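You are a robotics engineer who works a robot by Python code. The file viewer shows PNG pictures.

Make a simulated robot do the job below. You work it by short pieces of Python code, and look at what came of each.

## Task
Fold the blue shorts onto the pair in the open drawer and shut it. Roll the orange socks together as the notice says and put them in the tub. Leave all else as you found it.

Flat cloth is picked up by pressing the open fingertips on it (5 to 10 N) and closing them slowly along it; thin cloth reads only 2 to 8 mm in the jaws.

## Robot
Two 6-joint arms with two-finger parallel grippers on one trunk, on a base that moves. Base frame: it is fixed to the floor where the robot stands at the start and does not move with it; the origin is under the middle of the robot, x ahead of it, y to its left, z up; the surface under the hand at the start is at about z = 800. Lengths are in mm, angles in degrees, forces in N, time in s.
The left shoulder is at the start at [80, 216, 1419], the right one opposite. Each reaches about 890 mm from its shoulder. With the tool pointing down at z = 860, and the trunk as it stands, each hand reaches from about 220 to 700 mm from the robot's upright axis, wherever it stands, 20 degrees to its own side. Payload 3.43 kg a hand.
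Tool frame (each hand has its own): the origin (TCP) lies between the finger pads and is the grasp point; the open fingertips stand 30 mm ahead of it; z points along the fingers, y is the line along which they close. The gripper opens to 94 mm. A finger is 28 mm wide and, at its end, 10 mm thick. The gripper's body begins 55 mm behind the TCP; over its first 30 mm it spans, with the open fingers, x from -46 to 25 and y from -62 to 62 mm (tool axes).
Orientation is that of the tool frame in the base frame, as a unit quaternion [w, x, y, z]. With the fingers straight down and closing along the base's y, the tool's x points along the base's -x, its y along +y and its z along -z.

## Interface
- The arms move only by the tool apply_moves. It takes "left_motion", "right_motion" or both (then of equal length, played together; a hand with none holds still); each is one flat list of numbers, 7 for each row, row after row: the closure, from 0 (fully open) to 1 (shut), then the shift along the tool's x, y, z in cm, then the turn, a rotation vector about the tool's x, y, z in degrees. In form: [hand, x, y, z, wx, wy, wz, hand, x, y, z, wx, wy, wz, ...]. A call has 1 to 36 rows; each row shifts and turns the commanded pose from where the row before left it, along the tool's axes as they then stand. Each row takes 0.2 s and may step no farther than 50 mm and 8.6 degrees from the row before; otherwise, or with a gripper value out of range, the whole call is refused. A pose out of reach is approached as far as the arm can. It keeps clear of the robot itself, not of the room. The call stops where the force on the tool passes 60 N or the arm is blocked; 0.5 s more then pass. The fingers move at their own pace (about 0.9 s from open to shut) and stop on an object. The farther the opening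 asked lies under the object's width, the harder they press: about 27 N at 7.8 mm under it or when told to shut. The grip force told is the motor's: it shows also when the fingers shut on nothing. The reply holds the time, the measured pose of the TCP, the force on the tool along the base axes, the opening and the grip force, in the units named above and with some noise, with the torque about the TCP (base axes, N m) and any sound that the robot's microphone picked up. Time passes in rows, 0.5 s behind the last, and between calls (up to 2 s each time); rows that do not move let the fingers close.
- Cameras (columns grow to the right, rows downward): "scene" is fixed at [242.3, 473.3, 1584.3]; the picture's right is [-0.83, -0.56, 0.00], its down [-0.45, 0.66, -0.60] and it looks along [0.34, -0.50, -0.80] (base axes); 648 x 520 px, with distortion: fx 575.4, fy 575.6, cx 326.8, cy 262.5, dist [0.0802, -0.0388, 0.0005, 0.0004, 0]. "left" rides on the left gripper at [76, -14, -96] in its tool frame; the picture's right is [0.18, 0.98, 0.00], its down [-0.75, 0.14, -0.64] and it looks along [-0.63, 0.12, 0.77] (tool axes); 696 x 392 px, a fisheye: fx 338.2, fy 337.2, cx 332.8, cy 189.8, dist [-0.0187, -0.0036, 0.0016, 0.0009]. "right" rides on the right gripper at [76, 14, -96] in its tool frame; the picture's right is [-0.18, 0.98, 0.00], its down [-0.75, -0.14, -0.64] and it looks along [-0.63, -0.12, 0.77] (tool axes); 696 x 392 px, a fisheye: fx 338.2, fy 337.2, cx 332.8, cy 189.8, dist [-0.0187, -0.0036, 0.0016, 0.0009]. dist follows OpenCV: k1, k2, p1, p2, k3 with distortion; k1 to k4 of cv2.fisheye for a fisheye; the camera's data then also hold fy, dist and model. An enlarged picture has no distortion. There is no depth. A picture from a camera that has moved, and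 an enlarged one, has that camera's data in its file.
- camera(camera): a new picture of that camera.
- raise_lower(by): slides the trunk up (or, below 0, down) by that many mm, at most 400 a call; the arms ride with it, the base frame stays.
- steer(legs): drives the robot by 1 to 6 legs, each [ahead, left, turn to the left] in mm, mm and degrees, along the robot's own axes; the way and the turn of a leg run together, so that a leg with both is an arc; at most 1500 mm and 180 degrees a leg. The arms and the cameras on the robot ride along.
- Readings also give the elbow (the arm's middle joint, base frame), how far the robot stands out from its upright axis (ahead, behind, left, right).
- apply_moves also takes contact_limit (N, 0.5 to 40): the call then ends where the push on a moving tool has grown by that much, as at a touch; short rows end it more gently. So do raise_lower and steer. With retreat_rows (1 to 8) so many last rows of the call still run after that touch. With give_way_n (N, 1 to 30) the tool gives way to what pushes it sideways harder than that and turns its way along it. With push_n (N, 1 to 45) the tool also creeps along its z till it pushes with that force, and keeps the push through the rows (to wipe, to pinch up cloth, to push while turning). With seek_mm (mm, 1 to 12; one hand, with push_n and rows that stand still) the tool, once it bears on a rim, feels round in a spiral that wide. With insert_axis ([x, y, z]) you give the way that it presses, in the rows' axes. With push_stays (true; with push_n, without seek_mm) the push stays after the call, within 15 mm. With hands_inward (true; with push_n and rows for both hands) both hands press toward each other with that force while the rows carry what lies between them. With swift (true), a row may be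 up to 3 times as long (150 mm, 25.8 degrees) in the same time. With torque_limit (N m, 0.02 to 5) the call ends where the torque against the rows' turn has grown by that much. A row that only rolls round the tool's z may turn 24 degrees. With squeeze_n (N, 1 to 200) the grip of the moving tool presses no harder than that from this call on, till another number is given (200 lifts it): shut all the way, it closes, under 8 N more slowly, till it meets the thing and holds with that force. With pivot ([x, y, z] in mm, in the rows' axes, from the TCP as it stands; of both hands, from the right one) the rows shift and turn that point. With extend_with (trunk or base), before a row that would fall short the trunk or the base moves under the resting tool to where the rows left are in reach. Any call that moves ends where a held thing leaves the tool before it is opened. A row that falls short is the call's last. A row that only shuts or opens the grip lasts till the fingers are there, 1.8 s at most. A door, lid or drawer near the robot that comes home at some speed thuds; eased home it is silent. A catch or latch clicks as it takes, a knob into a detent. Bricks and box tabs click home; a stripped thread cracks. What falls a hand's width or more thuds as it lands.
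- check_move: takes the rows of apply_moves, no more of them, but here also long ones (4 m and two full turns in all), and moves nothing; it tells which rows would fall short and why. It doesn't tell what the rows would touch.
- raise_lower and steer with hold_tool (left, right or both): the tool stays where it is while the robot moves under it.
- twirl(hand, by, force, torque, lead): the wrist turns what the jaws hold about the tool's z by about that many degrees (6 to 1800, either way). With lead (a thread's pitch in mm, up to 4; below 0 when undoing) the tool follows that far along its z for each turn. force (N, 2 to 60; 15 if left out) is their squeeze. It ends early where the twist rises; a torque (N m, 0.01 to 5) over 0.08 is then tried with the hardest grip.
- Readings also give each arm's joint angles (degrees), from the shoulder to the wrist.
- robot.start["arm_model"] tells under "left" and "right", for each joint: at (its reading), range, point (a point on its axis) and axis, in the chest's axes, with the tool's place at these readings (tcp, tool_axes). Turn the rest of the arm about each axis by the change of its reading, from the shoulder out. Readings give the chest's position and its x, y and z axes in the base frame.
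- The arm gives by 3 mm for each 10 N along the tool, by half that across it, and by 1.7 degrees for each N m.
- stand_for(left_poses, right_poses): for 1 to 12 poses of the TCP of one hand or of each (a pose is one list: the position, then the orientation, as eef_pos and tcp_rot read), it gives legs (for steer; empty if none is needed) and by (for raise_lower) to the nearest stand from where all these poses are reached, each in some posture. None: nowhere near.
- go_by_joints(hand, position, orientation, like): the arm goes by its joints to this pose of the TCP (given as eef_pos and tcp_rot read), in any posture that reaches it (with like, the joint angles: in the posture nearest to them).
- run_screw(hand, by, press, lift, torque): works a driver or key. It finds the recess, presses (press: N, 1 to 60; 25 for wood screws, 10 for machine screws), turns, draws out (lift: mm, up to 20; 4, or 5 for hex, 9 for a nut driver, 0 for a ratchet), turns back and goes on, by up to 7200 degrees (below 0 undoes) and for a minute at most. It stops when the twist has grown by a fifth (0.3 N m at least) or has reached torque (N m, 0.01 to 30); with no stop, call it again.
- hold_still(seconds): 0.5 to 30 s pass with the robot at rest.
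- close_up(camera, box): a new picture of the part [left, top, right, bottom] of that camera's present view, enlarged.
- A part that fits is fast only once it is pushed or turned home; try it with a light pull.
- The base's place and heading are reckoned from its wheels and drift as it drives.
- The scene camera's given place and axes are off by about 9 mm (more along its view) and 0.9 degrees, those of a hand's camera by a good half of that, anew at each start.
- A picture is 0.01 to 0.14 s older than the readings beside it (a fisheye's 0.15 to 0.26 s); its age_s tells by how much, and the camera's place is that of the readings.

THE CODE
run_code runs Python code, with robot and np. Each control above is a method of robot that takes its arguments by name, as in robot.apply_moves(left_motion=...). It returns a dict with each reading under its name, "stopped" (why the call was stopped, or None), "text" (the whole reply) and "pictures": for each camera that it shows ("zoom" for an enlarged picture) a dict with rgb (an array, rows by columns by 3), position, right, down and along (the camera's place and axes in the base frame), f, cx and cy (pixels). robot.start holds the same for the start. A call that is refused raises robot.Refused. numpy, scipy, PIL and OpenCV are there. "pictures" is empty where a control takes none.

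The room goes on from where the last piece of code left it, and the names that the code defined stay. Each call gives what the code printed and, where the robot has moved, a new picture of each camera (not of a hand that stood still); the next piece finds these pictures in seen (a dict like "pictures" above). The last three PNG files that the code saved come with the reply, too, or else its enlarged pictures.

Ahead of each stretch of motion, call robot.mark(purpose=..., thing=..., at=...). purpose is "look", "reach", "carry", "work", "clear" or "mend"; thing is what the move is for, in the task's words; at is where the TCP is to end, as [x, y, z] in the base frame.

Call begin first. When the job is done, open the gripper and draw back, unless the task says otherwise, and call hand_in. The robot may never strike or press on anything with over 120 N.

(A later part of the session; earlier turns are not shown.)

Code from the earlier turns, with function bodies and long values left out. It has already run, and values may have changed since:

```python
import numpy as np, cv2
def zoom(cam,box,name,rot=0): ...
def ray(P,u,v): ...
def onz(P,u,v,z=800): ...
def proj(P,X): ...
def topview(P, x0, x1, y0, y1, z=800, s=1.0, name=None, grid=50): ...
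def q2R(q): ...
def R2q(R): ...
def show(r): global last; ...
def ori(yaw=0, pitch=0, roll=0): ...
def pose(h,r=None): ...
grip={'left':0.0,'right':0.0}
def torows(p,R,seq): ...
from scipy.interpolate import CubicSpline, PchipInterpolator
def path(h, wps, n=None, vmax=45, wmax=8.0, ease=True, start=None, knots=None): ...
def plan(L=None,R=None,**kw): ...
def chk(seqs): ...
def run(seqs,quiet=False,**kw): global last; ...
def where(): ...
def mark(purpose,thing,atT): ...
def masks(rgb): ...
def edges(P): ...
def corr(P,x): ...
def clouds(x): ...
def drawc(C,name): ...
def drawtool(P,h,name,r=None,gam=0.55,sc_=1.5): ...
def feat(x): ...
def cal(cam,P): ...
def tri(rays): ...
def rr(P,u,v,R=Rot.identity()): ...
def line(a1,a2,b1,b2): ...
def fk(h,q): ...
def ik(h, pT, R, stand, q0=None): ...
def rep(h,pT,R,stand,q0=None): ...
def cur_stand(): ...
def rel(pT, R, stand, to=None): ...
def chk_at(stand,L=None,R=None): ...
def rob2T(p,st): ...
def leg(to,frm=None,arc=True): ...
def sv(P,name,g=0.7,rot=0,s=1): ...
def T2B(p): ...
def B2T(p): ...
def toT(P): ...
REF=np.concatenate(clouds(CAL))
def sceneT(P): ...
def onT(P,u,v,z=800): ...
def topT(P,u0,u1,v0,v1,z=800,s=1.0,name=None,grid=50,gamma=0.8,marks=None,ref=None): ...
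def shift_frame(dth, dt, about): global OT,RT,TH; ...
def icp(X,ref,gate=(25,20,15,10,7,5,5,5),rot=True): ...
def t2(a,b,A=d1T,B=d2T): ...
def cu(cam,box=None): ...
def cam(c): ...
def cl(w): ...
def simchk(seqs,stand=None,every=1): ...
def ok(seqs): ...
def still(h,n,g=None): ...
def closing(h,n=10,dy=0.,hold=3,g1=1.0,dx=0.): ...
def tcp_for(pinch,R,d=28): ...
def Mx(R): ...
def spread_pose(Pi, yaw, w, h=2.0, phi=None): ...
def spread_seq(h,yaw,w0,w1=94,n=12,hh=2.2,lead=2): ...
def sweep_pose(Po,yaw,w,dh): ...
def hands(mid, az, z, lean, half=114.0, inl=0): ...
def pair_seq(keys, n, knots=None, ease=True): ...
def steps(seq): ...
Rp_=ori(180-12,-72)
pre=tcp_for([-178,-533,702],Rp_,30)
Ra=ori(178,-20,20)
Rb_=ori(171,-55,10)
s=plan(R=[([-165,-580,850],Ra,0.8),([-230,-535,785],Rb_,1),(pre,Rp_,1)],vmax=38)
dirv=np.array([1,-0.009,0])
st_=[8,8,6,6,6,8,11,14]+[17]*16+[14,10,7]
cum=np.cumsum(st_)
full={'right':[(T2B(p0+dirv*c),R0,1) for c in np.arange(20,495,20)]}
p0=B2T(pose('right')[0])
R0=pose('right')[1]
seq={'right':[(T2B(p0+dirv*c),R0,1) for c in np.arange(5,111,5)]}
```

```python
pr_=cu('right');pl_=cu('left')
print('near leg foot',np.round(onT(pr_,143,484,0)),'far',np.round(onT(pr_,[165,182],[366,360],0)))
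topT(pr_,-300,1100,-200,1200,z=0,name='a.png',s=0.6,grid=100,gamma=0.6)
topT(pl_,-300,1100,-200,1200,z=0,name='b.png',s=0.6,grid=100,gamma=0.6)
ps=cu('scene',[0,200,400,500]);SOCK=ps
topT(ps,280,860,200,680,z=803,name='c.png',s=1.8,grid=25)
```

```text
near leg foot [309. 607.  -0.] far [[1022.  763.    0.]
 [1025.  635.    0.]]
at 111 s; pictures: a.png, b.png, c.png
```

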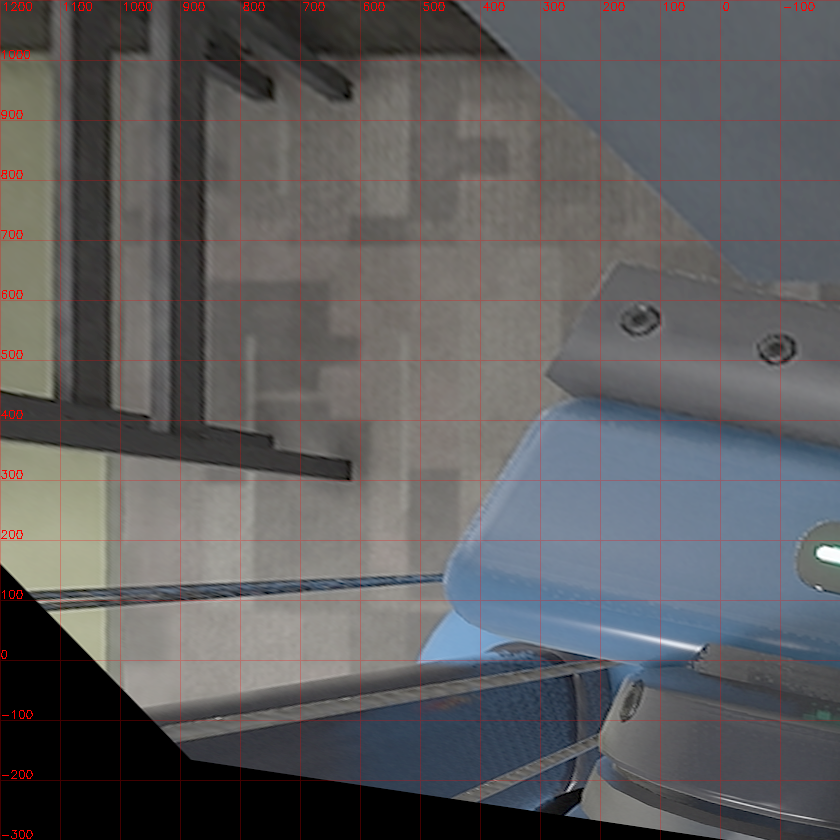

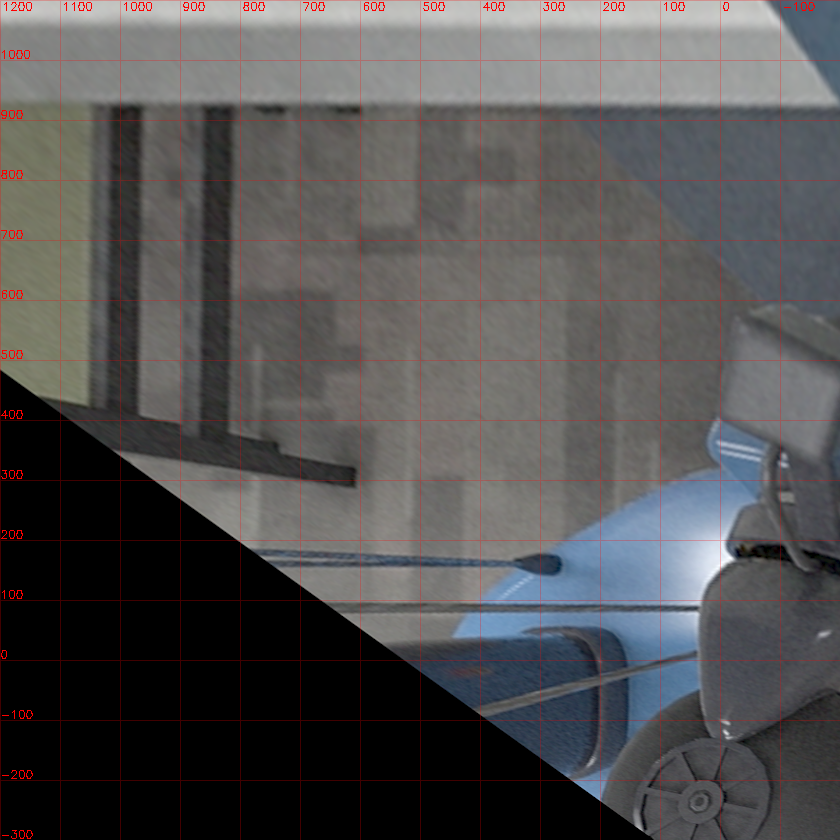

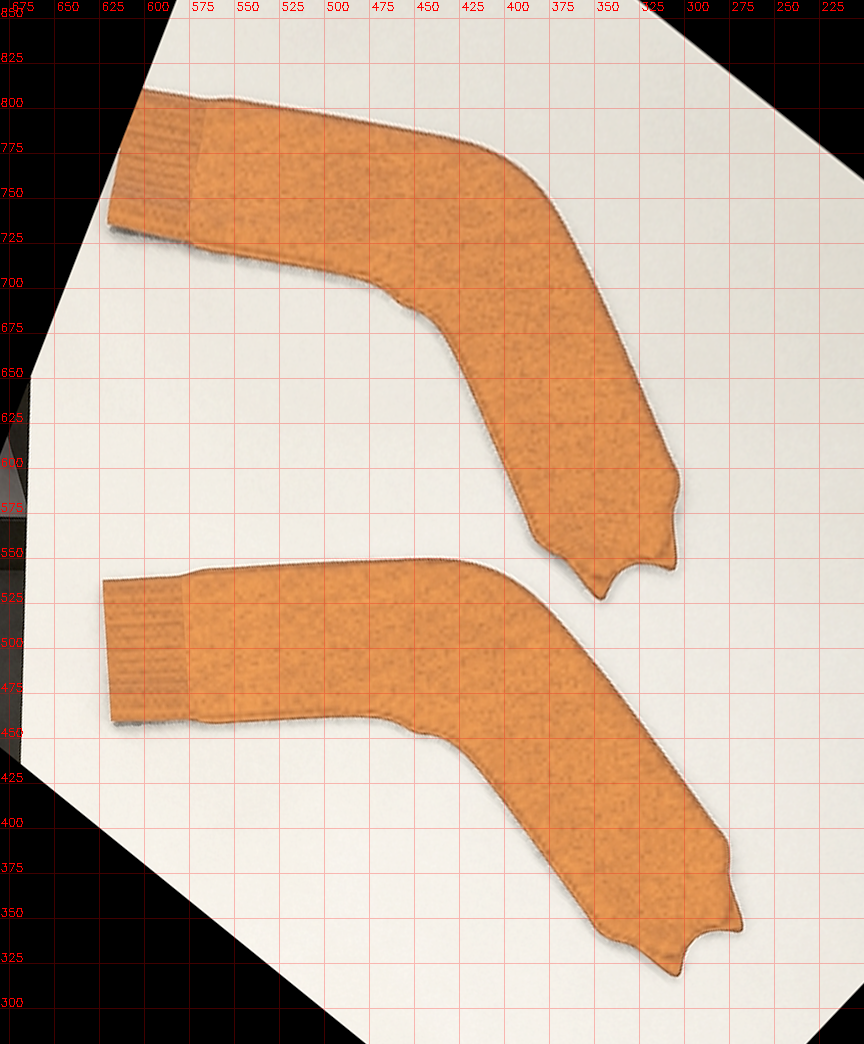

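```python
def robori(yaw,pitch=0,roll=0,st=None):
    st=st or cur_stand();return ori(yaw+st[2],pitch,roll)
st=cur_stand();p0=B2T(pose('right')[0]);R0=pose('right')[1]
Lc=rob2T([590,230,875],st);Rc=rob2T([520,-110,865],st)
s=plan(R=[(p0+[-70,0,8],R0,1),([50,-570,790],ori(180,-35,12),cl(30)),(Rc,robori(-68,0,14),cl(56))],
       L=[(Lc,robori(-10,32),cl(56))])
simchk(s)
mark('clear','drawer',Rc)
if ok(s):
    r=run(s)
    sv(cu('left'),'b.png',g=0.6,rot=180)
```

```text
left max err 0.0 qmin [  -3.    9.  110.   -3. -113.  -12.] qmax [  5.  13. 117.   8. -91.  89.] elbow z min 902
right max err 0.0 qmin [ -40.    2.   61.    2. -111.   82.] qmax [-12.  14. 111.  83. -36. 114.] elbow z min 894
rows 14 check: every row is in reach
stopped None | time_s 115.7 | robot x, y, heading [-46.0, -92.8, -106.9] | chest position [-44.9, -97.7, 1254.5] | stands out [620.0, 390.0, 360.0, 350.0] | 
left [   2.  -725.5  874.2] [ 0.146  0.819  0.503 -0.235] F [1.5, 2.5, 0.1] w 55.5 g 0.0 J [4.3, 12.3, 0.0, 110.3, 7.4, -91.2, -12.1] elb [113.0, -347.0, 908.0]
right [-300.9 -559.   864. ] [0.119 0.992 0.043 0.006] F [-0.3, 1.0, 0.6] w 55.9 g 0.0 J [-12.5, 13.4, 0.0, 111.8, 2.5, -111.7, 81.8] elb [-284.0, -231.0, 911.0]
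TEXT: left joints allow a turn about the tool's z of: [160.0, -180.0] / right joints allow a turn about the tool's z of: [90.0, -250.0]
left T [ 209.  -697.6  874.2] x [ 0.15  0.83 -0.53] y [ 0.99 -0.17  0.  ] z [-0.09 -0.52 -0.85] elbT [ 205. -303.  908.]
right T [-129.2 -626.4  864. ] x [0.93 0.37 0.  ] y [ 0.36 -0.9   0.24] z [ 0.09 -0.22 -0.97] elbT [-209. -308.  911.]
baseT [ -21.  -106.2] -90.0 chest z 1254.5
at 116 s; pictures: scene, right, left, b.png
```

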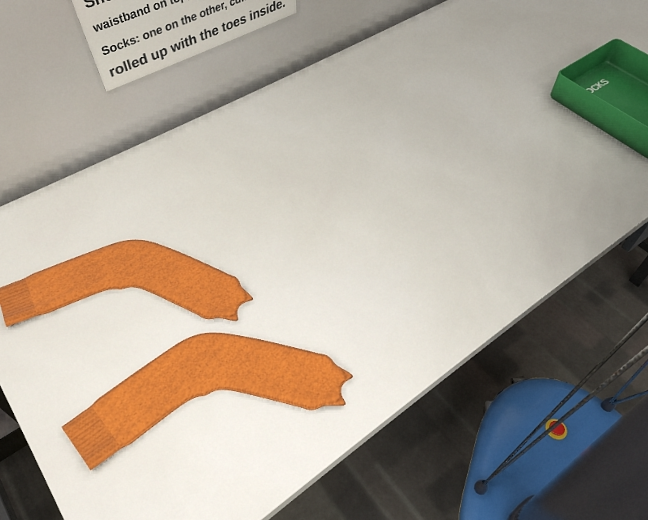

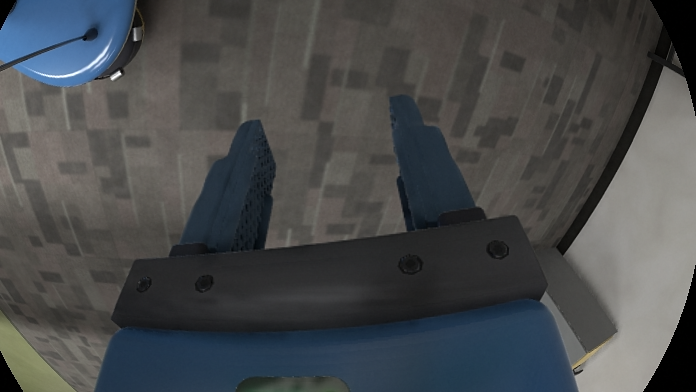

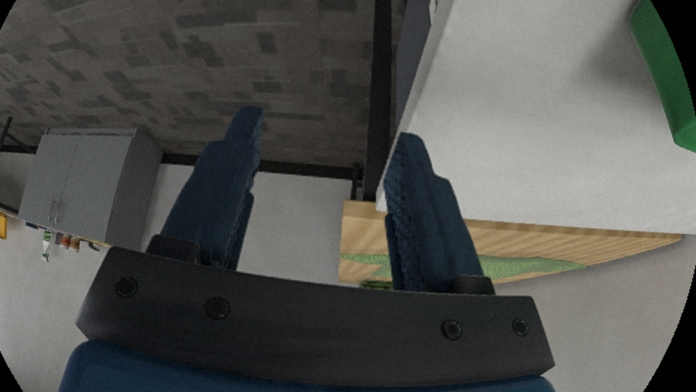

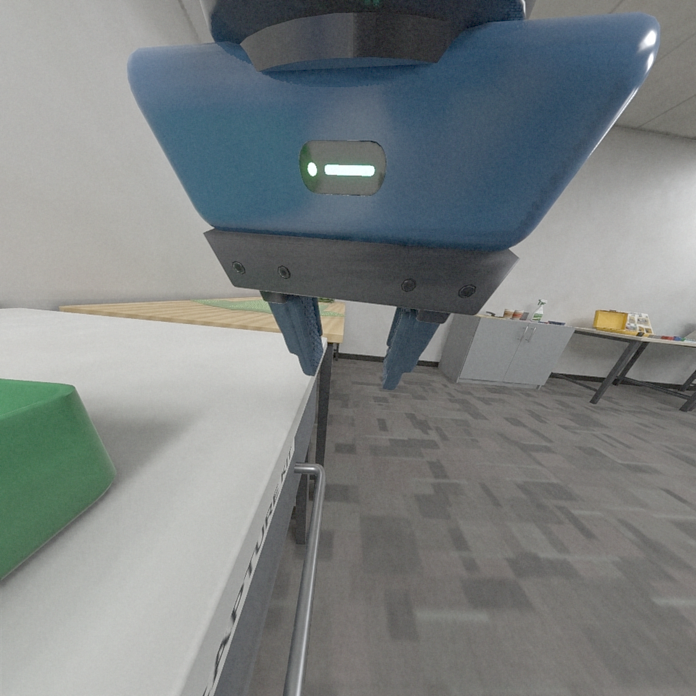

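```python
mark('reach','orange sock, far one',[593,345,880])
r=robot.raise_lower(by=72);last=r
l1=leg([-45,150,0]);l2=leg([62,290,0],[-45,150,0]);print(l1,l2)
r=robot.steer(legs=[l1,l2]);show(r);where()
pl_=cu('left');pr_=cu('right')
topT(pl_,230,900,150,750,z=803,name='a.png',s=1.4,ref=REF);topT(pr_,230,900,0,700,z=803,name='b.png',s=1.4,ref=REF)
```

```text
[-220.01204926528226, 182.45469996399942, 89.98048302881537] [107.0, 140.0, 0.0]
stopped None | time_s 123.2 | robot x, y, heading [149.3, 253.9, -17.3] | chest position [152.6, 256.1, 1326.8] | stands out [620.0, 380.0, 350.0, 380.0] | 
left [780.5 296.6 946.5] [ 0.267  0.228  0.934 -0.066] F [-1.3, 0.0, -1.4] w 55.5 g 0.0 J [4.4, 12.4, 0.0, 110.3, 7.5, -91.5, -12.0] elb [404.0, 412.0, 981.0]
right [611.1  -4.  936.3] [0.081 0.674 0.729 0.089] F [0.6, 0.5, 0.9] w 55.9 g 0.1 J [-12.5, 13.3, 0.0, 112.0, 2.5, -111.6, 81.8] elb [282.0, 16.0, 983.0]
TEXT: cut short: leg 1
left T [656.4 506.9 946.5] x [-0.83  0.15 -0.53] y [ 0.18  0.98 -0.  ] z [ 0.52 -0.1  -0.85] elbT [263. 508. 981.]
right T [581.8 170.  936.3] x [-0.37  0.93  0.  ] y [0.9  0.35 0.24] z [ 0.22  0.09 -0.97] elbT [261.  93. 983.]
baseT [ 64.9 282.3] -0.4 chest z 1326.8
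at 123 s; pictures: scene, right, left, a.png, b.png
```

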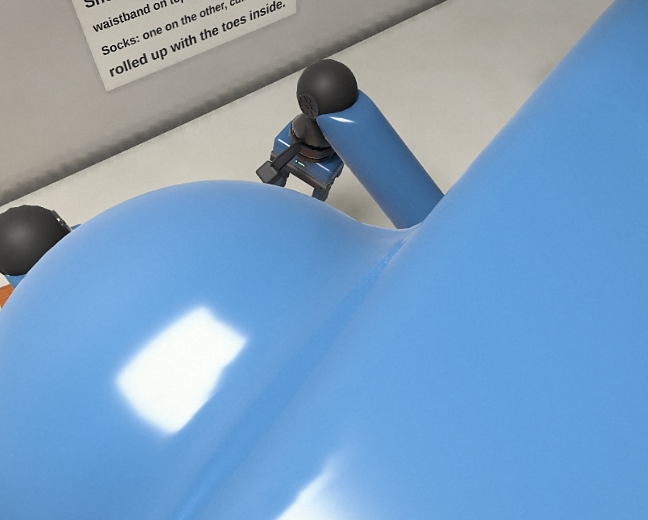

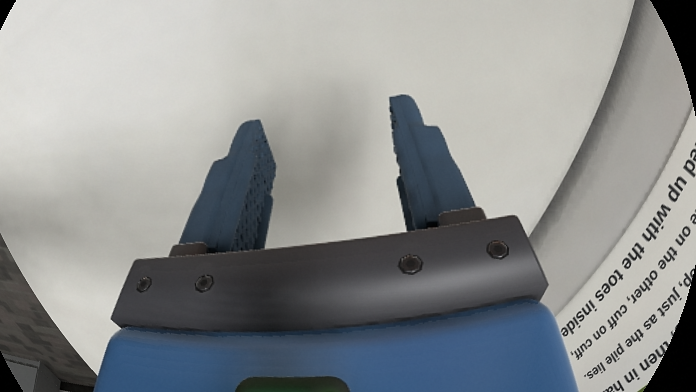

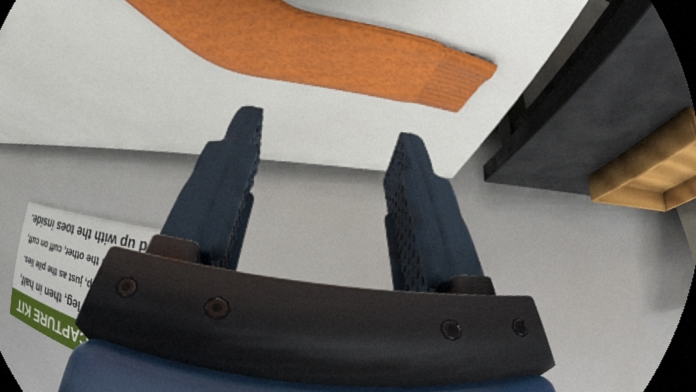

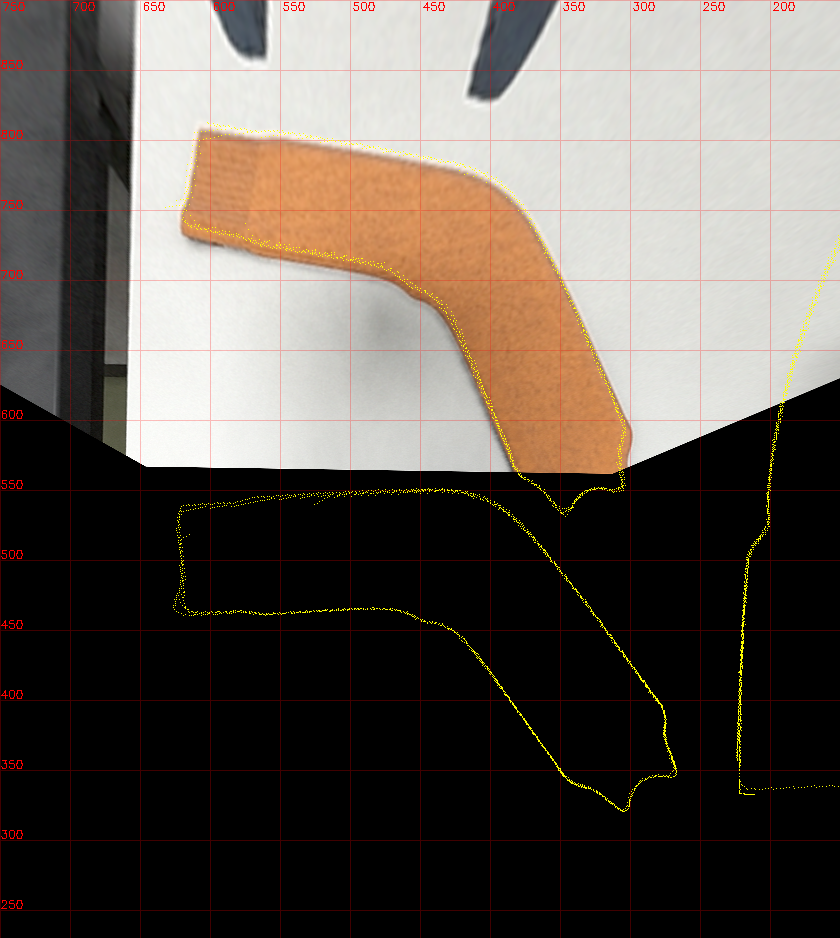

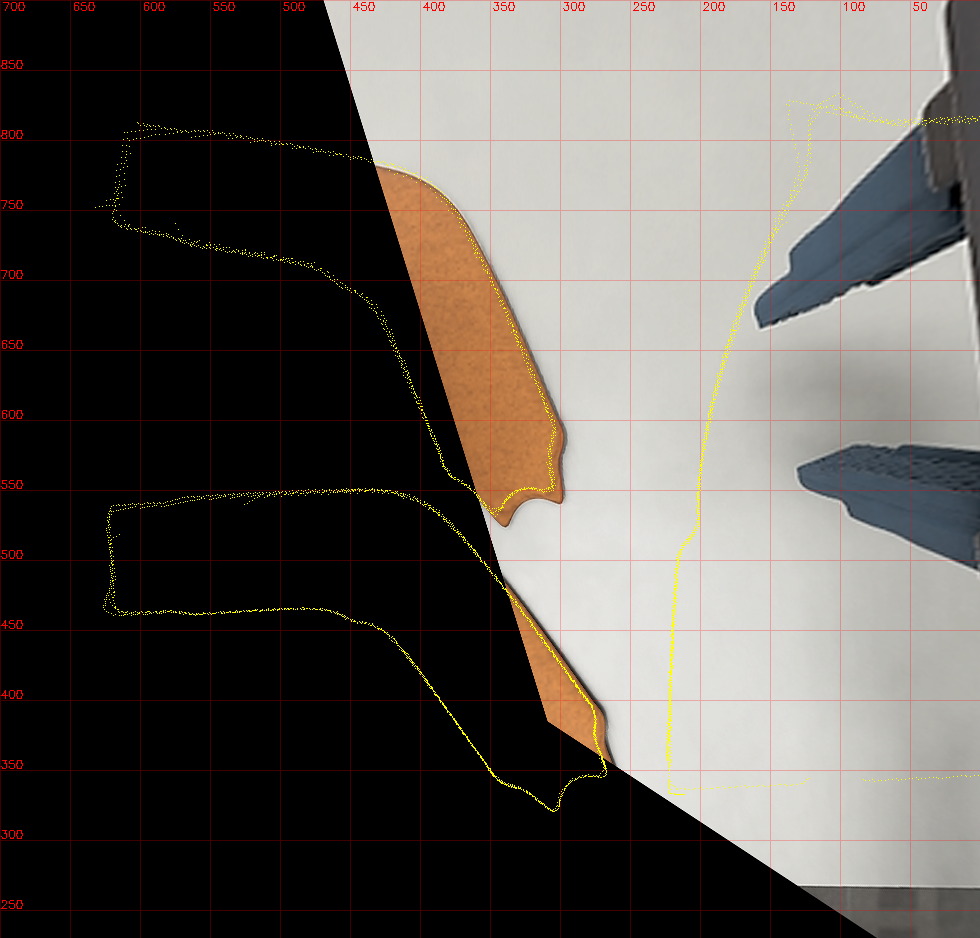

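```python
def orange(rgb):
    hsv=cv2.cvtColor(cv2.GaussianBlur(rgb,(3,3),0),cv2.COLOR_RGB2HSV).astype(int)
    return (hsv[...,0]>=5)&(hsv[...,0]<=18)&(hsv[...,1]>115)&(hsv[...,2]>60)
def oedges(P,z=803):
    m=cv2.morphologyEx(orange(P['rgb']).astype(np.uint8),cv2.MORPH_OPEN,np.ones((3,3),np.uint8))
    cs,_=cv2.findContours(m,cv2.RETR_EXTERNAL,cv2.CHAIN_APPROX_NONE);H,W=m.shape;out=[]
    for c in cs:
        if len(c)<60: continue
        p=c[:,0].astype(float);p=p[(p[:,0]>2)&(p[:,0]<W-3)&(p[:,1]>2)&(p[:,1]<H-3)]
        if len(p)<20: continue
        X=onT(P,p[:,0],p[:,1],z)[:,:2];X=X[(X[:,1]<660)&(X[:,0]<950)&(X[:,0]>250)]
        if len(X)>20: out.append(X)
    return out
SO=oedges(SOCK);SO.sort(key=lambda a:a[:,0].mean());SA,SB=SO[0],SO[1];SREF=np.concatenate(SO)
X=np.concatenate(oedges(pl_)+oedges(pr_));y,c=icp(X,SREF,gate=(15,10,7,5))
shift_frame(y[2],y[:2],c);where()
def rigid(P,ang,t,c):
    a=np.radians(ang);M=np.array([[np.cos(a),-np.sin(a)],[np.sin(a),np.cos(a)]]);return (np.array(P,float)-c)@M.T+c+t
B0=rigid(SB,13.5,SA.mean(0)-SB.mean(0),SB.mean(0));y2,c2=icp(B0,SA)
def B2A(p): return rigid(rigid(p,13.5,SA.mean(0)-SB.mean(0),SB.mean(0)),y2[2],y2[:2],c2)
ANG=13.5+y2[2];print(ANG,B2A([[772,558],[593,345],[547,330],[775,613]]))
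st=cur_stand()
rep('left',[766,559,836],ori(-10.5,32),st);rep('right',[593,345,836],ori(-66,0),st)
rep('left',[*B2A([762,538]),845],ori(3,32),st);rep('right',[*B2A([613,354]),845],ori(-52.5,0),st)
rep('left',[640,540,950],ori(-4,32),st);rep('right',[510,335,950],ori(-60,0,22),st)
```

```text
icp [ 3.09  3.36 -0.84] about [626. 377.] inliers 1436 / 1459
left T [661.3 509.7 946.5] x [-0.83  0.17 -0.53] y [ 0.2   0.98 -0.  ] z [ 0.52 -0.11 -0.85] elbT [268. 516. 981.]
right T [581.9 174.  936.3] x [-0.35  0.94  0.  ] y [0.91 0.34 0.24] z [ 0.22  0.09 -0.97] elbT [260. 102. 983.]
baseT [ 66.7 293.8] -1.2 chest z 1326.8
icp [ 0.45 -1.45 -0.67] about [457. 436.] inliers 851 / 851
12.826551829386172 [[509.86046345 565.20933235]
 [382.61320533 317.78634372]
 [341.09106826 292.94862779]
 [500.57558259 619.50289539]]
left err 0.0 q [  9.  26.  69.  11. -65. -20.] elbowT [ 343.  534. 1018.] elbow rob [271. 246.] wristT [ 659.  579. 1010.]
right err 0.0 q [-32.  29.  71.   0. -99.  97.] elbowT [ 319.  182. 1026.] elbow rob [ 254. -107.] wristT [ 593.  345. 1041.]
left err 0.0 q [  8. -17. 122.   2. -74.  -4.] elbowT [ 83. 499. 969.] elbow rob [ 12. 206.] wristT [ 396.  538. 1019.]
right err 0.0 q [ -46.    3.  109.    0. -112.   97.] elbowT [180. 114. 967.] elbow rob [ 117. -177.] wristT [ 400.  331. 1050.]
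left err 0.0 q [  7.  10. 114.   5. -92.  -8.] elbowT [250. 518. 976.] elbow rob [178. 228.] wristT [ 532.  548. 1124.]
right err 0.0 q [ -37.   10.  118.   -2. -106.   95.] elbowT [222. 135. 976.] elbow rob [ 158. -156.] wristT [ 444.  297. 1140.]
at 123 s; pictures: none, as the robot has not moved
```

```python
RL=ori(-10.5,32);RR=ori(-66,0)
s=plan(L=[([750,552,890],RL,cl(58)),([765,559,858],RL,cl(58))],R=[([592,320,895],ori(-66,0,5),cl(58)),([594,345,858],RR,cl(58))])
simchk(s)
mark('reach','orange sock, far one',[594,345,836])
if ok(s):
    r=run(s)
    pl_=cu('left');pr_=cu('right')
    def tips(h,x=0):
        p,R=pose(h);w=last[h+'_gripper_width']/2
        return [B2T(p+R.apply([x,s_*(w+5),30])) for s_ in (-1,1)]
    topT(pl_,680,880,450,660,z=804,name='a.png',s=3,grid=25,marks=tips('left',14));topT(pr_,490,700,250,450,z=804,name='b.png',s=3,grid=25,marks=tips('right'))
```

```text
left max err 0.0 qmin [  5.  15.  73.   8. -90. -20.] qmax [  9.  26. 106.  10. -69. -13.] elbow z min 986
right max err 0.0 qmin [ -32.   15.   74.   -0. -112.   84.] qmax [ -16.   29.  110.    2. -103.   97.] elbow z min 986
rows 6 check: every row is in reach
stopped None | time_s 126.1 | robot x, y, heading [149.1, 253.8, -17.3] | chest position [152.2, 255.8, 1326.8] | stands out [720.0, 380.0, 350.0, 380.0] | 
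left [893.1 315.9 857.9] [ 0.268  0.221  0.936 -0.061] F [-2.0, -1.5, -1.2] w 57.4 g 0.0 J [9.2, 25.4, 0.0, 74.3, 10.0, -69.3, -19.3] elb [480.0, 410.0, 1015.0]
right [669.9 156.6 857.7] [0.001 0.657 0.754 0.001] F [0.0, -1.2, 1.8] w 58.1 g 0.1 J [-32.0, 28.3, 0.0, 75.0, -0.1, -103.2, 96.6] elb [361.0, 77.0, 1026.0]
TEXT: left joints allow a turn about the tool's z of: [150.0, -190.0] / right joints allow a turn about the tool's z of: [70.0, -260.0]
left T [764.2 559.5 857.9] x [-0.83  0.16 -0.53] y [0.18 0.98 0.  ] z [ 0.52 -0.09 -0.85] elbT [ 341.  535. 1015.]
right T [593.9 344.6 857.7] x [-0.41  0.91 -0.  ] y [0.91 0.41 0.  ] z [ 0.  0. -1.] elbT [ 319.  183. 1026.]
baseT [ 66.5 293.7] -1.2 chest z 1326.8
at 126 s; pictures: scene, right, left, a.png, b.png
```

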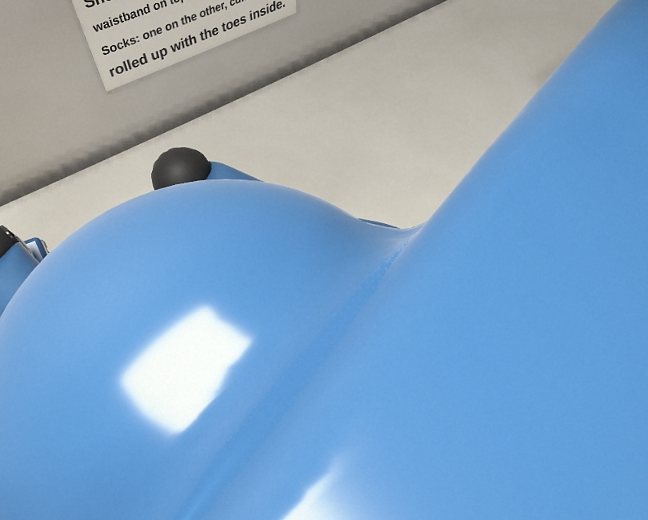

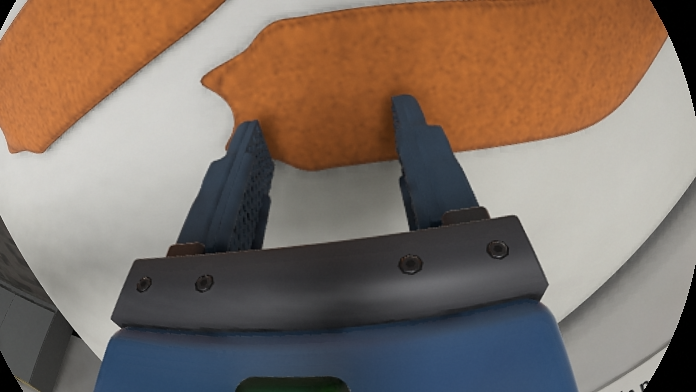

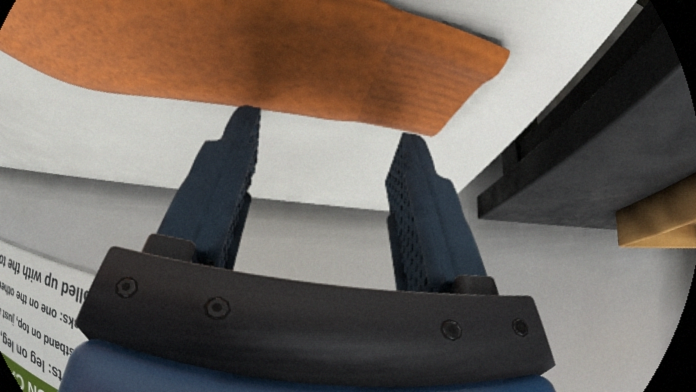

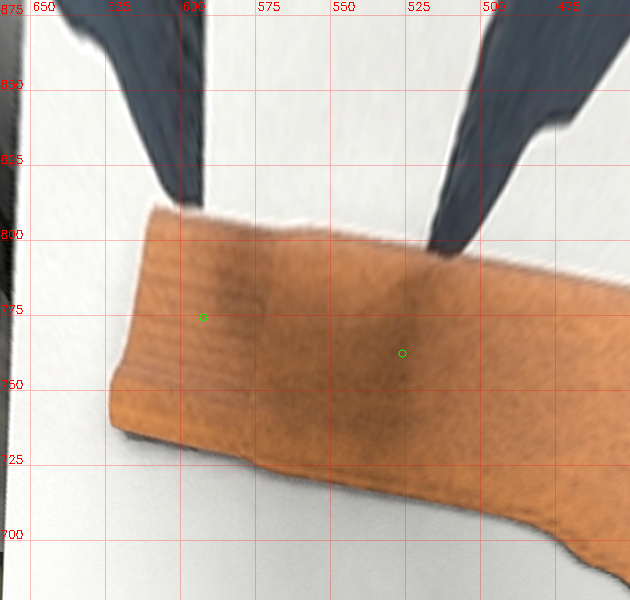

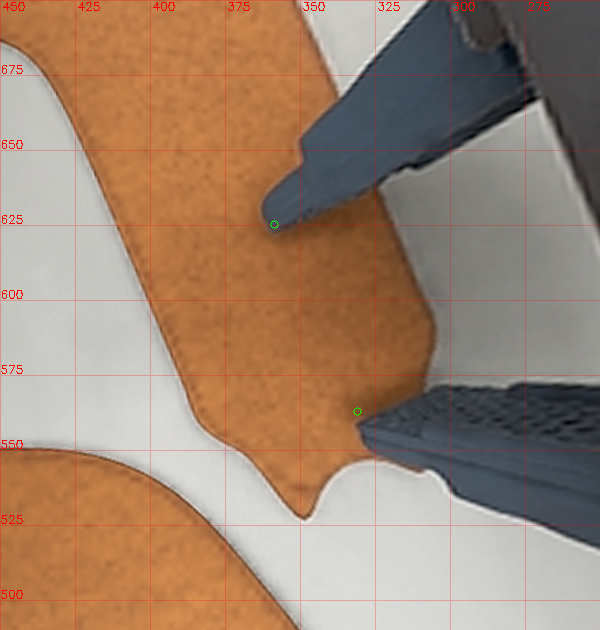

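```python
s=plan(L=[([766,559,841],RL,cl(58))],R=[([594,345,839],RR,cl(58))],n=2)
r=run(s,quiet=True)
mark('work','orange sock, pinch cuff and toe',[613,354,834])
r=robot.apply_moves(left_motion=still('left',5)+closing('left',n=11,dy=-22),right_motion=still('right',5)+closing('right',n=11,dy=22),push_n=8);grip['left']=grip['right']=1.0;show(r);where()
sv(cu('left'),'a.png',rot=180,g=0.7);sv(cu('right'),'b.png',rot=180,g=0.7)
```

```text
stopped None | time_s 130.9 | robot x, y, heading [149.1, 253.8, -17.3] | chest position [149.7, 256.2, 1326.8] | stands out [720.0, 380.0, 350.0, 380.0] | 
left [892.2 292.3 834.8] [ 0.271  0.219  0.935 -0.064] F [-0.7, 1.3, 8.1] w 4.9 g 5.5 J [6.6, 26.0, 0.0, 68.8, 9.3, -63.7, -17.3] elb [482.0, 401.0, 1017.0]
right [691.2 160.9 832.5] [0.001 0.657 0.754 0.   ] F [-1.8, -1.3, 7.9] w 4.9 g 26.5 J [-31.8, 32.6, 0.0, 63.2, -0.1, -95.8, 96.4] elb [383.0, 82.0, 1042.0]
TEXT: left joints allow a turn about the tool's z of: [150.0, -190.0] / right joints allow a turn about the tool's z of: [70.0, -260.0]
left T [769.9 536.6 834.8] x [-0.83  0.15 -0.53] y [ 0.18  0.98 -0.  ] z [ 0.53 -0.1  -0.84] elbT [ 346.  527. 1017.]
right T [613.1 354.6 832.5] x [-0.41  0.91 -0.  ] y [0.91 0.41 0.  ] z [ 0. -0. -1.] elbT [ 339.  193. 1042.]
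baseT [ 66.5 293.7] -1.2 chest z 1326.8
at 132 s; pictures: scene, right, left, a.png, b.png
```

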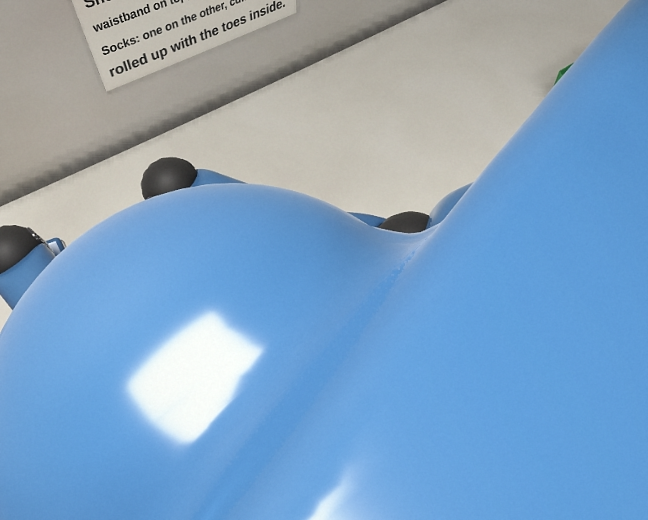

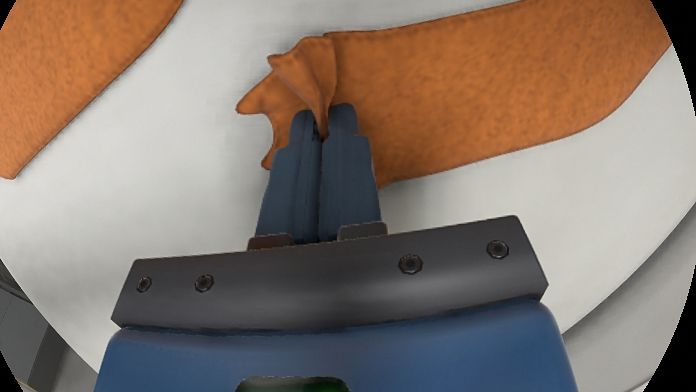

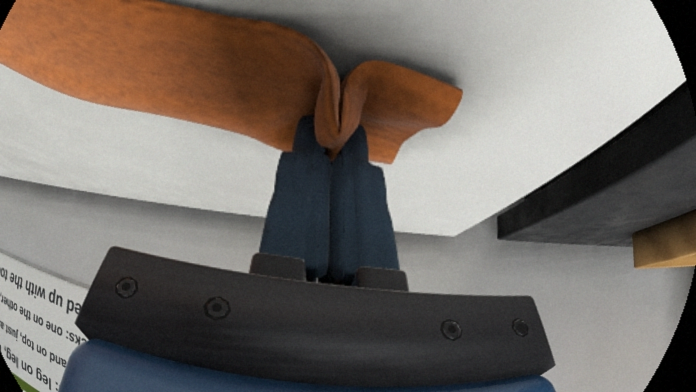

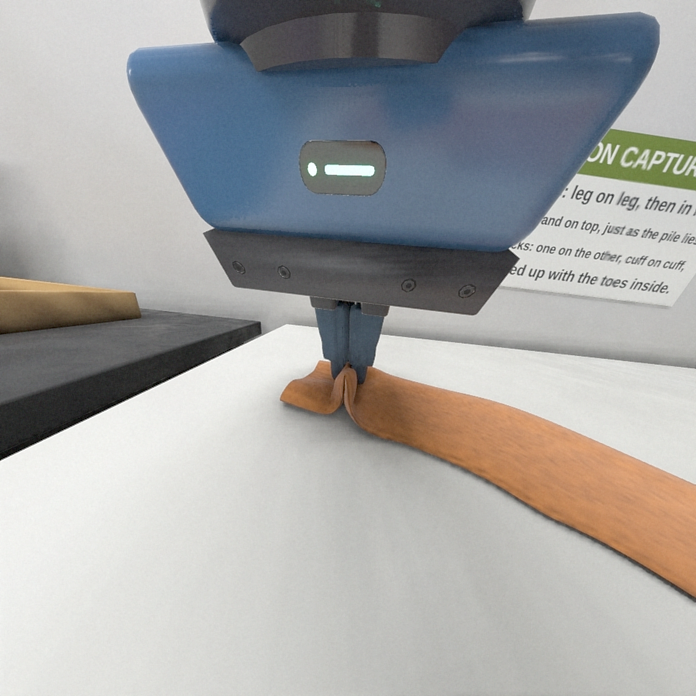

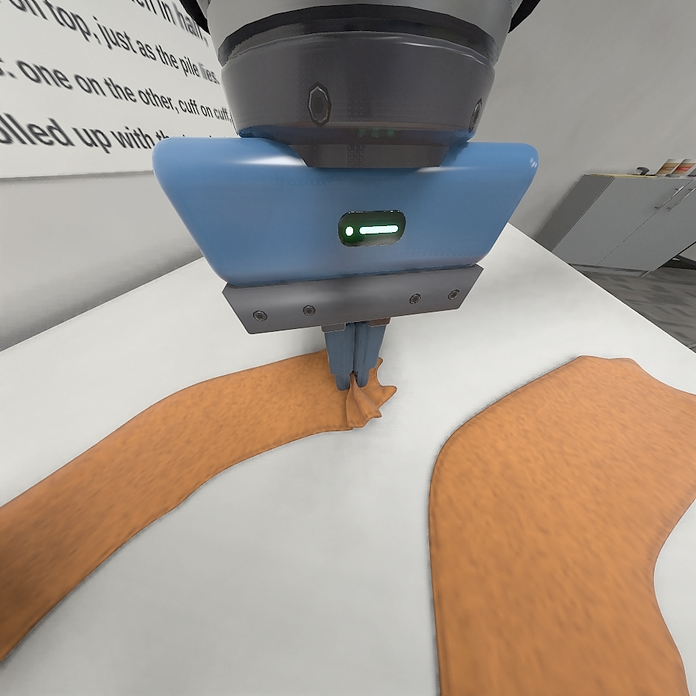

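```python
L0=B2T(pose('left')[0]);R0p=B2T(pose('right')[0]);L1=B2A(L0[:2]);R1=B2A(R0p[:2]);print(L1,R1)
def sock_pose(f,h,off=(0,0)):
    m0=(L0[:2]+R0p[:2])/2;m1=(L1+R1)/2;m=m0+(m1-m0)*f+np.array(off)
    l=rigid(L0[:2],ANG*f,m-m0,m0);r_=rigid(R0p[:2],ANG*f,m-m0,m0)
    return (np.r_[l,L0[2]+h],ori(-10.5+ANG*f,32)),(np.r_[r_,R0p[2]+h],ori(-66+ANG*f,0,20*min(1,max(0,h-20)/90)))
def sock_seq(keys,n,knots=None):
    K=np.array(keys,float);t=np.arange(len(K)) if knots is None else np.array(knots,float);f=PchipInterpolator(t,K)
    v=np.minimum(1,np.minimum((np.arange(n)+0.7)/3.0,(n-np.arange(n)-0.3)/3.0));s=np.cumsum(v)/v.sum()*t[-1];out={'left':[],'right':[]}
    for k in f(np.clip(s,0,t[-1])):
        a,b=sock_pose(k[0],k[1],k[2:4]);out['left'].append((T2B(a[0]),a[1],1));out['right'].append((T2B(b[0]),b[1],1))
    return out
seq=sock_seq([(0,0,0,0),(0.08,70,0,0),(0.35,112,0,0),(0.62,115,0,0)],14)
steps(seq);simchk(seq)
mark('carry','orange sock onto the other',[*R1,840])
if ok(seq):
    r=run(seq)
    pl_=cu('left');pr_=cu('right');sv(pl_,'a.png',rot=180,g=0.7);sv(pr_,'b.png',rot=180,g=0.7)
```

```text
[512.52976551 543.83258147] [400.10437499 331.63575876]
left max step 23.8 1.1
right max step 21.0 4.0
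left max err 0.0 qmin [  7.   6.  69.   5. -94. -18.] qmax [  8.  26. 120.   9. -65.  -7.] elbow z min 970
right max err 0.0 qmin [ -40.    8.   64.   -3. -108.   96.] qmax [-32.  33. 120.   0. -97.  97.] elbow z min 973
rows 14 check: every row is in reach
stopped None | time_s 135.1 | robot x, y, heading [149.1, 253.8, -17.3] | chest position [152.1, 255.8, 1326.8] | stands out [560.0, 380.0, 350.0, 380.0] | 
left [741.3 341.5 944.8] [ 0.271  0.158  0.948 -0.047] F [-0.5, -1.9, 1.9] w 4.9 g 4.8 J [7.6, 5.0, 0.0, 119.6, 5.0, -93.1, -7.3] elb [361.0, 426.0, 969.0]
right [560.3 182.3 943.8] [0.101 0.596 0.785 0.138] F [0.6, -1.4, 0.6] w 4.6 g 26.7 J [-39.9, 7.4, 0.0, 120.2, -2.0, -108.0, 95.8] elb [240.0, 58.0, 972.0]
TEXT: left joints allow a turn about the tool's z of: [160.0, -180.0] / right joints allow a turn about the tool's z of: [70.0, -260.0]
left T [611.2 542.  944.8] x [-0.85  0.04 -0.53] y [ 0.05  1.   -0.  ] z [ 0.53 -0.03 -0.85] elbT [222. 518. 969.]
right T [481.4 338.9 943.8] x [-0.53  0.85  0.01] y [0.8  0.49 0.34] z [ 0.28  0.18 -0.94] elbT [208. 131. 972.]
baseT [ 66.5 293.7] -1.2 chest z 1326.8
at 135 s; pictures: scene, right, left, a.png, b.png
```

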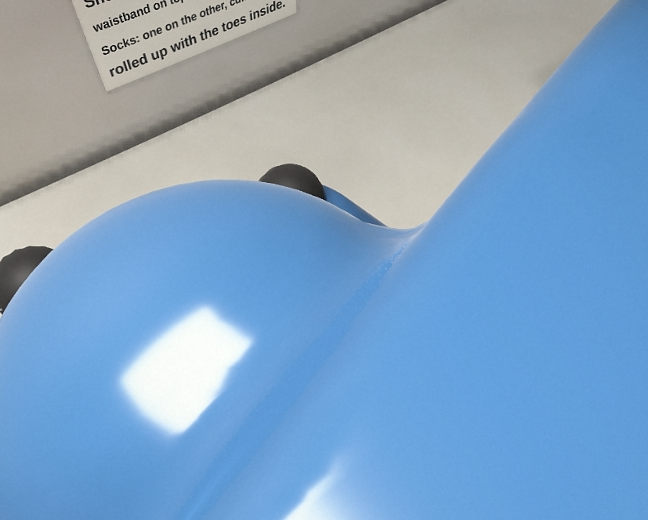

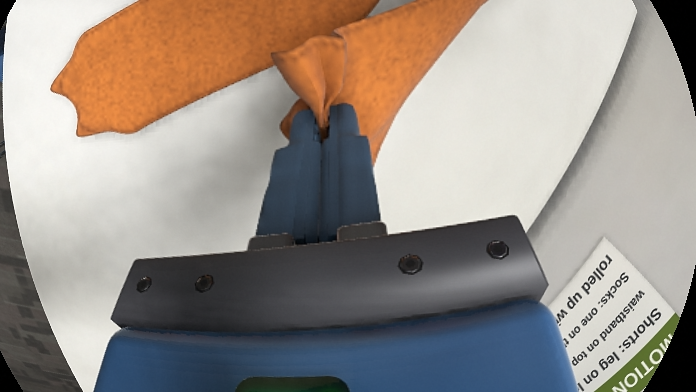

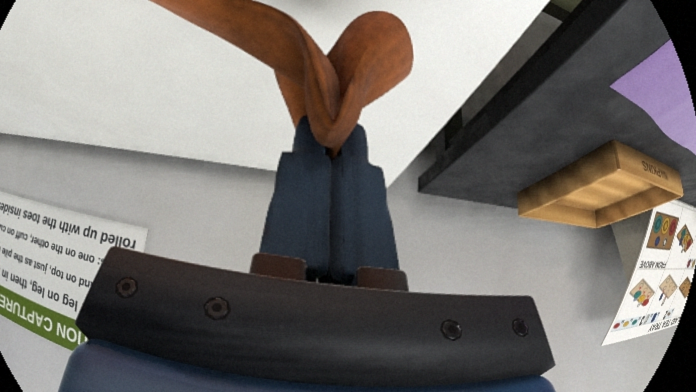

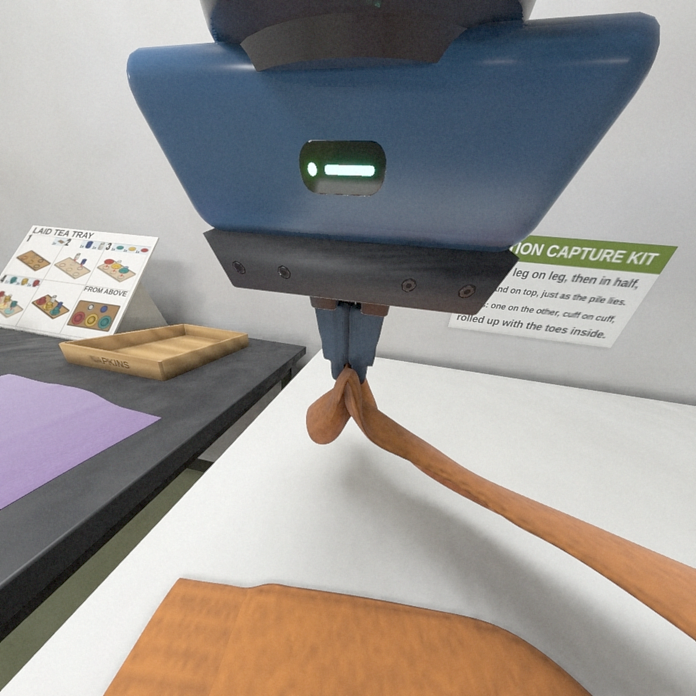

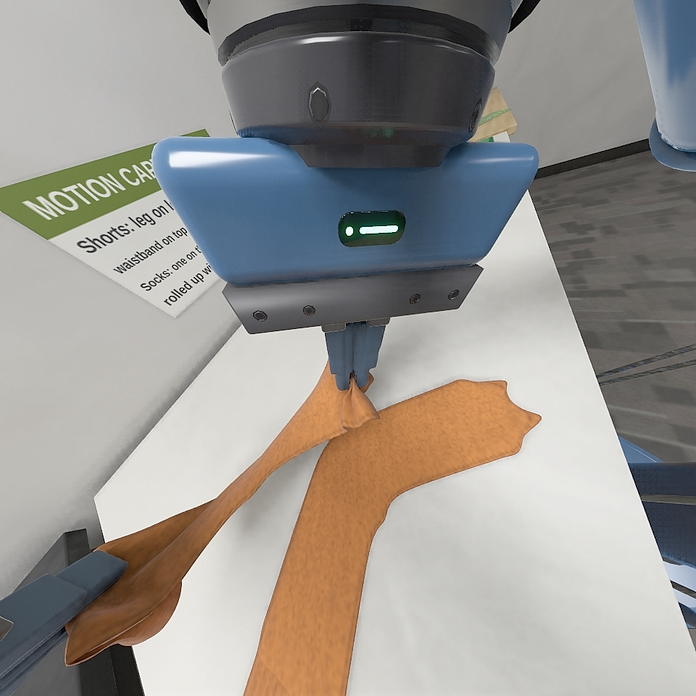

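```python
ch=(L1-R1)/np.linalg.norm(L1-R1);nn=np.array([ch[1],-ch[0]]);print(nn)
m1=(L1+R1)/2;cur=(L0[:2]+R0p[:2])/2*0.38+m1*0.62-m1;print(cur)
def place_pose(a,off,h,rollL,rollR):
    l=rigid(L1,a,np.array(off),m1);r_=rigid(R1,a,np.array(off),m1)
    Rl_=ori(-10.5+ANG+a,32,rollL);Rr_=ori(-66+ANG+a,0,rollR)
    # keep the pinch, not the TCP, on its line when the tool is rolled
    dl=Mx(ori(-10.5+ANG+a,32))[:,2]*22-Mx(Rl_)[:,2]*22;dr=Mx(ori(-66+ANG+a))[:,2]*22-Mx(Rr_)[:,2]*22
    k=np.clip(1-h/110,0,1)
    return (np.r_[l,L0[2]+h]+dl*k,Rl_),(np.r_[r_,R0p[2]+h]+dr*k,Rr_)
K=np.array([(-ANG*0.38,*cur,110.5,0,20),(-1.5,*(nn*62+ch*10),84,10,15),(0,*(nn*38),58,18,9),(0,*(nn*12),28,16,2),(0,*(nn*-1),7,6,-1)])
f=PchipInterpolator([0,1.3,2.2,3.2,4.1],K);n=16
v=np.minimum(1,np.minimum((np.arange(n)+0.7)/3.0,(n-np.arange(n)-0.3)/3.0));ss=np.cumsum(v)/v.sum()*4.1
seq={'left':[],'right':[]}
for k in f(np.clip(ss,0,4.1)):
    a,b=place_pose(k[0],k[1:3],k[3],k[4],k[5]);seq['left'].append((T2B(a[0]),a[1],1));seq['right'].append((T2B(b[0]),b[1],1))
steps(seq);simchk(seq)
if ok(seq):
    r=run(seq)
    pl_=cu('left');pr_=cu('right');sv(pl_,'a.png',rot=180,g=0.7);sv(pr_,'b.png',rot=180,g=0.7)
    topT(pr_,280,620,230,660,z=806,name='c.png',s=2,grid=25,ref=SA)
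```

```text
[ 0.88363996 -0.46816708]
[89.36691556  2.98613964]
left max step 13.7 3.6
right max step 12.7 2.4
left max err 0.0 qmin [ -7. -16. 119. -21. -93.  -7.] qmax [  7.   5. 122.   4. -73.   3.] elbow z min 963
right max err 0.0 qmin [ -46.    2.  108.   -2. -113.   92.] qmax [ -38.    7.  121.    0. -107.   98.] elbow z min 966
rows 16 check: every row is in reach
stopped None | time_s 138.6 | robot x, y, heading [149.1, 253.7, -17.3] | chest position [151.9, 255.8, 1326.8] | stands out [460.0, 380.0, 350.0, 380.0] | 
left [645.4 369.3 842. ] [0.279 0.129 0.951 0.018] F [-0.7, -0.6, 3.4] w 4.9 g 5.1 J [3.5, -16.4, 0.0, 121.3, -5.6, -72.9, -1.4] elb [228.0, 454.0, 969.0]
right [480.1 198.  839.8] [-0.002  0.568  0.823 -0.008] F [-0.9, 0.1, 4.7] w 4.6 g 26.8 J [-46.1, 2.7, 0.0, 108.2, -0.2, -111.8, 97.7] elb [211.0, 52.0, 967.0]
TEXT: left joints allow a turn about the tool's z of: [170.0, -170.0] / right joints allow a turn about the tool's z of: [70.0, -270.0]
left T [511.4 542.2 842. ] x [-0.85  0.02 -0.53] y [-0.04  0.99  0.11] z [ 0.53  0.11 -0.84] elbT [ 87. 508. 969.]
right T [400.  331.8 839.8] x [-0.6   0.8  -0.01] y [ 0.8   0.6  -0.02] z [-0.01 -0.01 -1.  ] elbT [182. 117. 967.]
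baseT [ 66.5 293.6] -1.2 chest z 1326.8
at 139 s; pictures: scene, right, left, a.png, b.png, c.png
```

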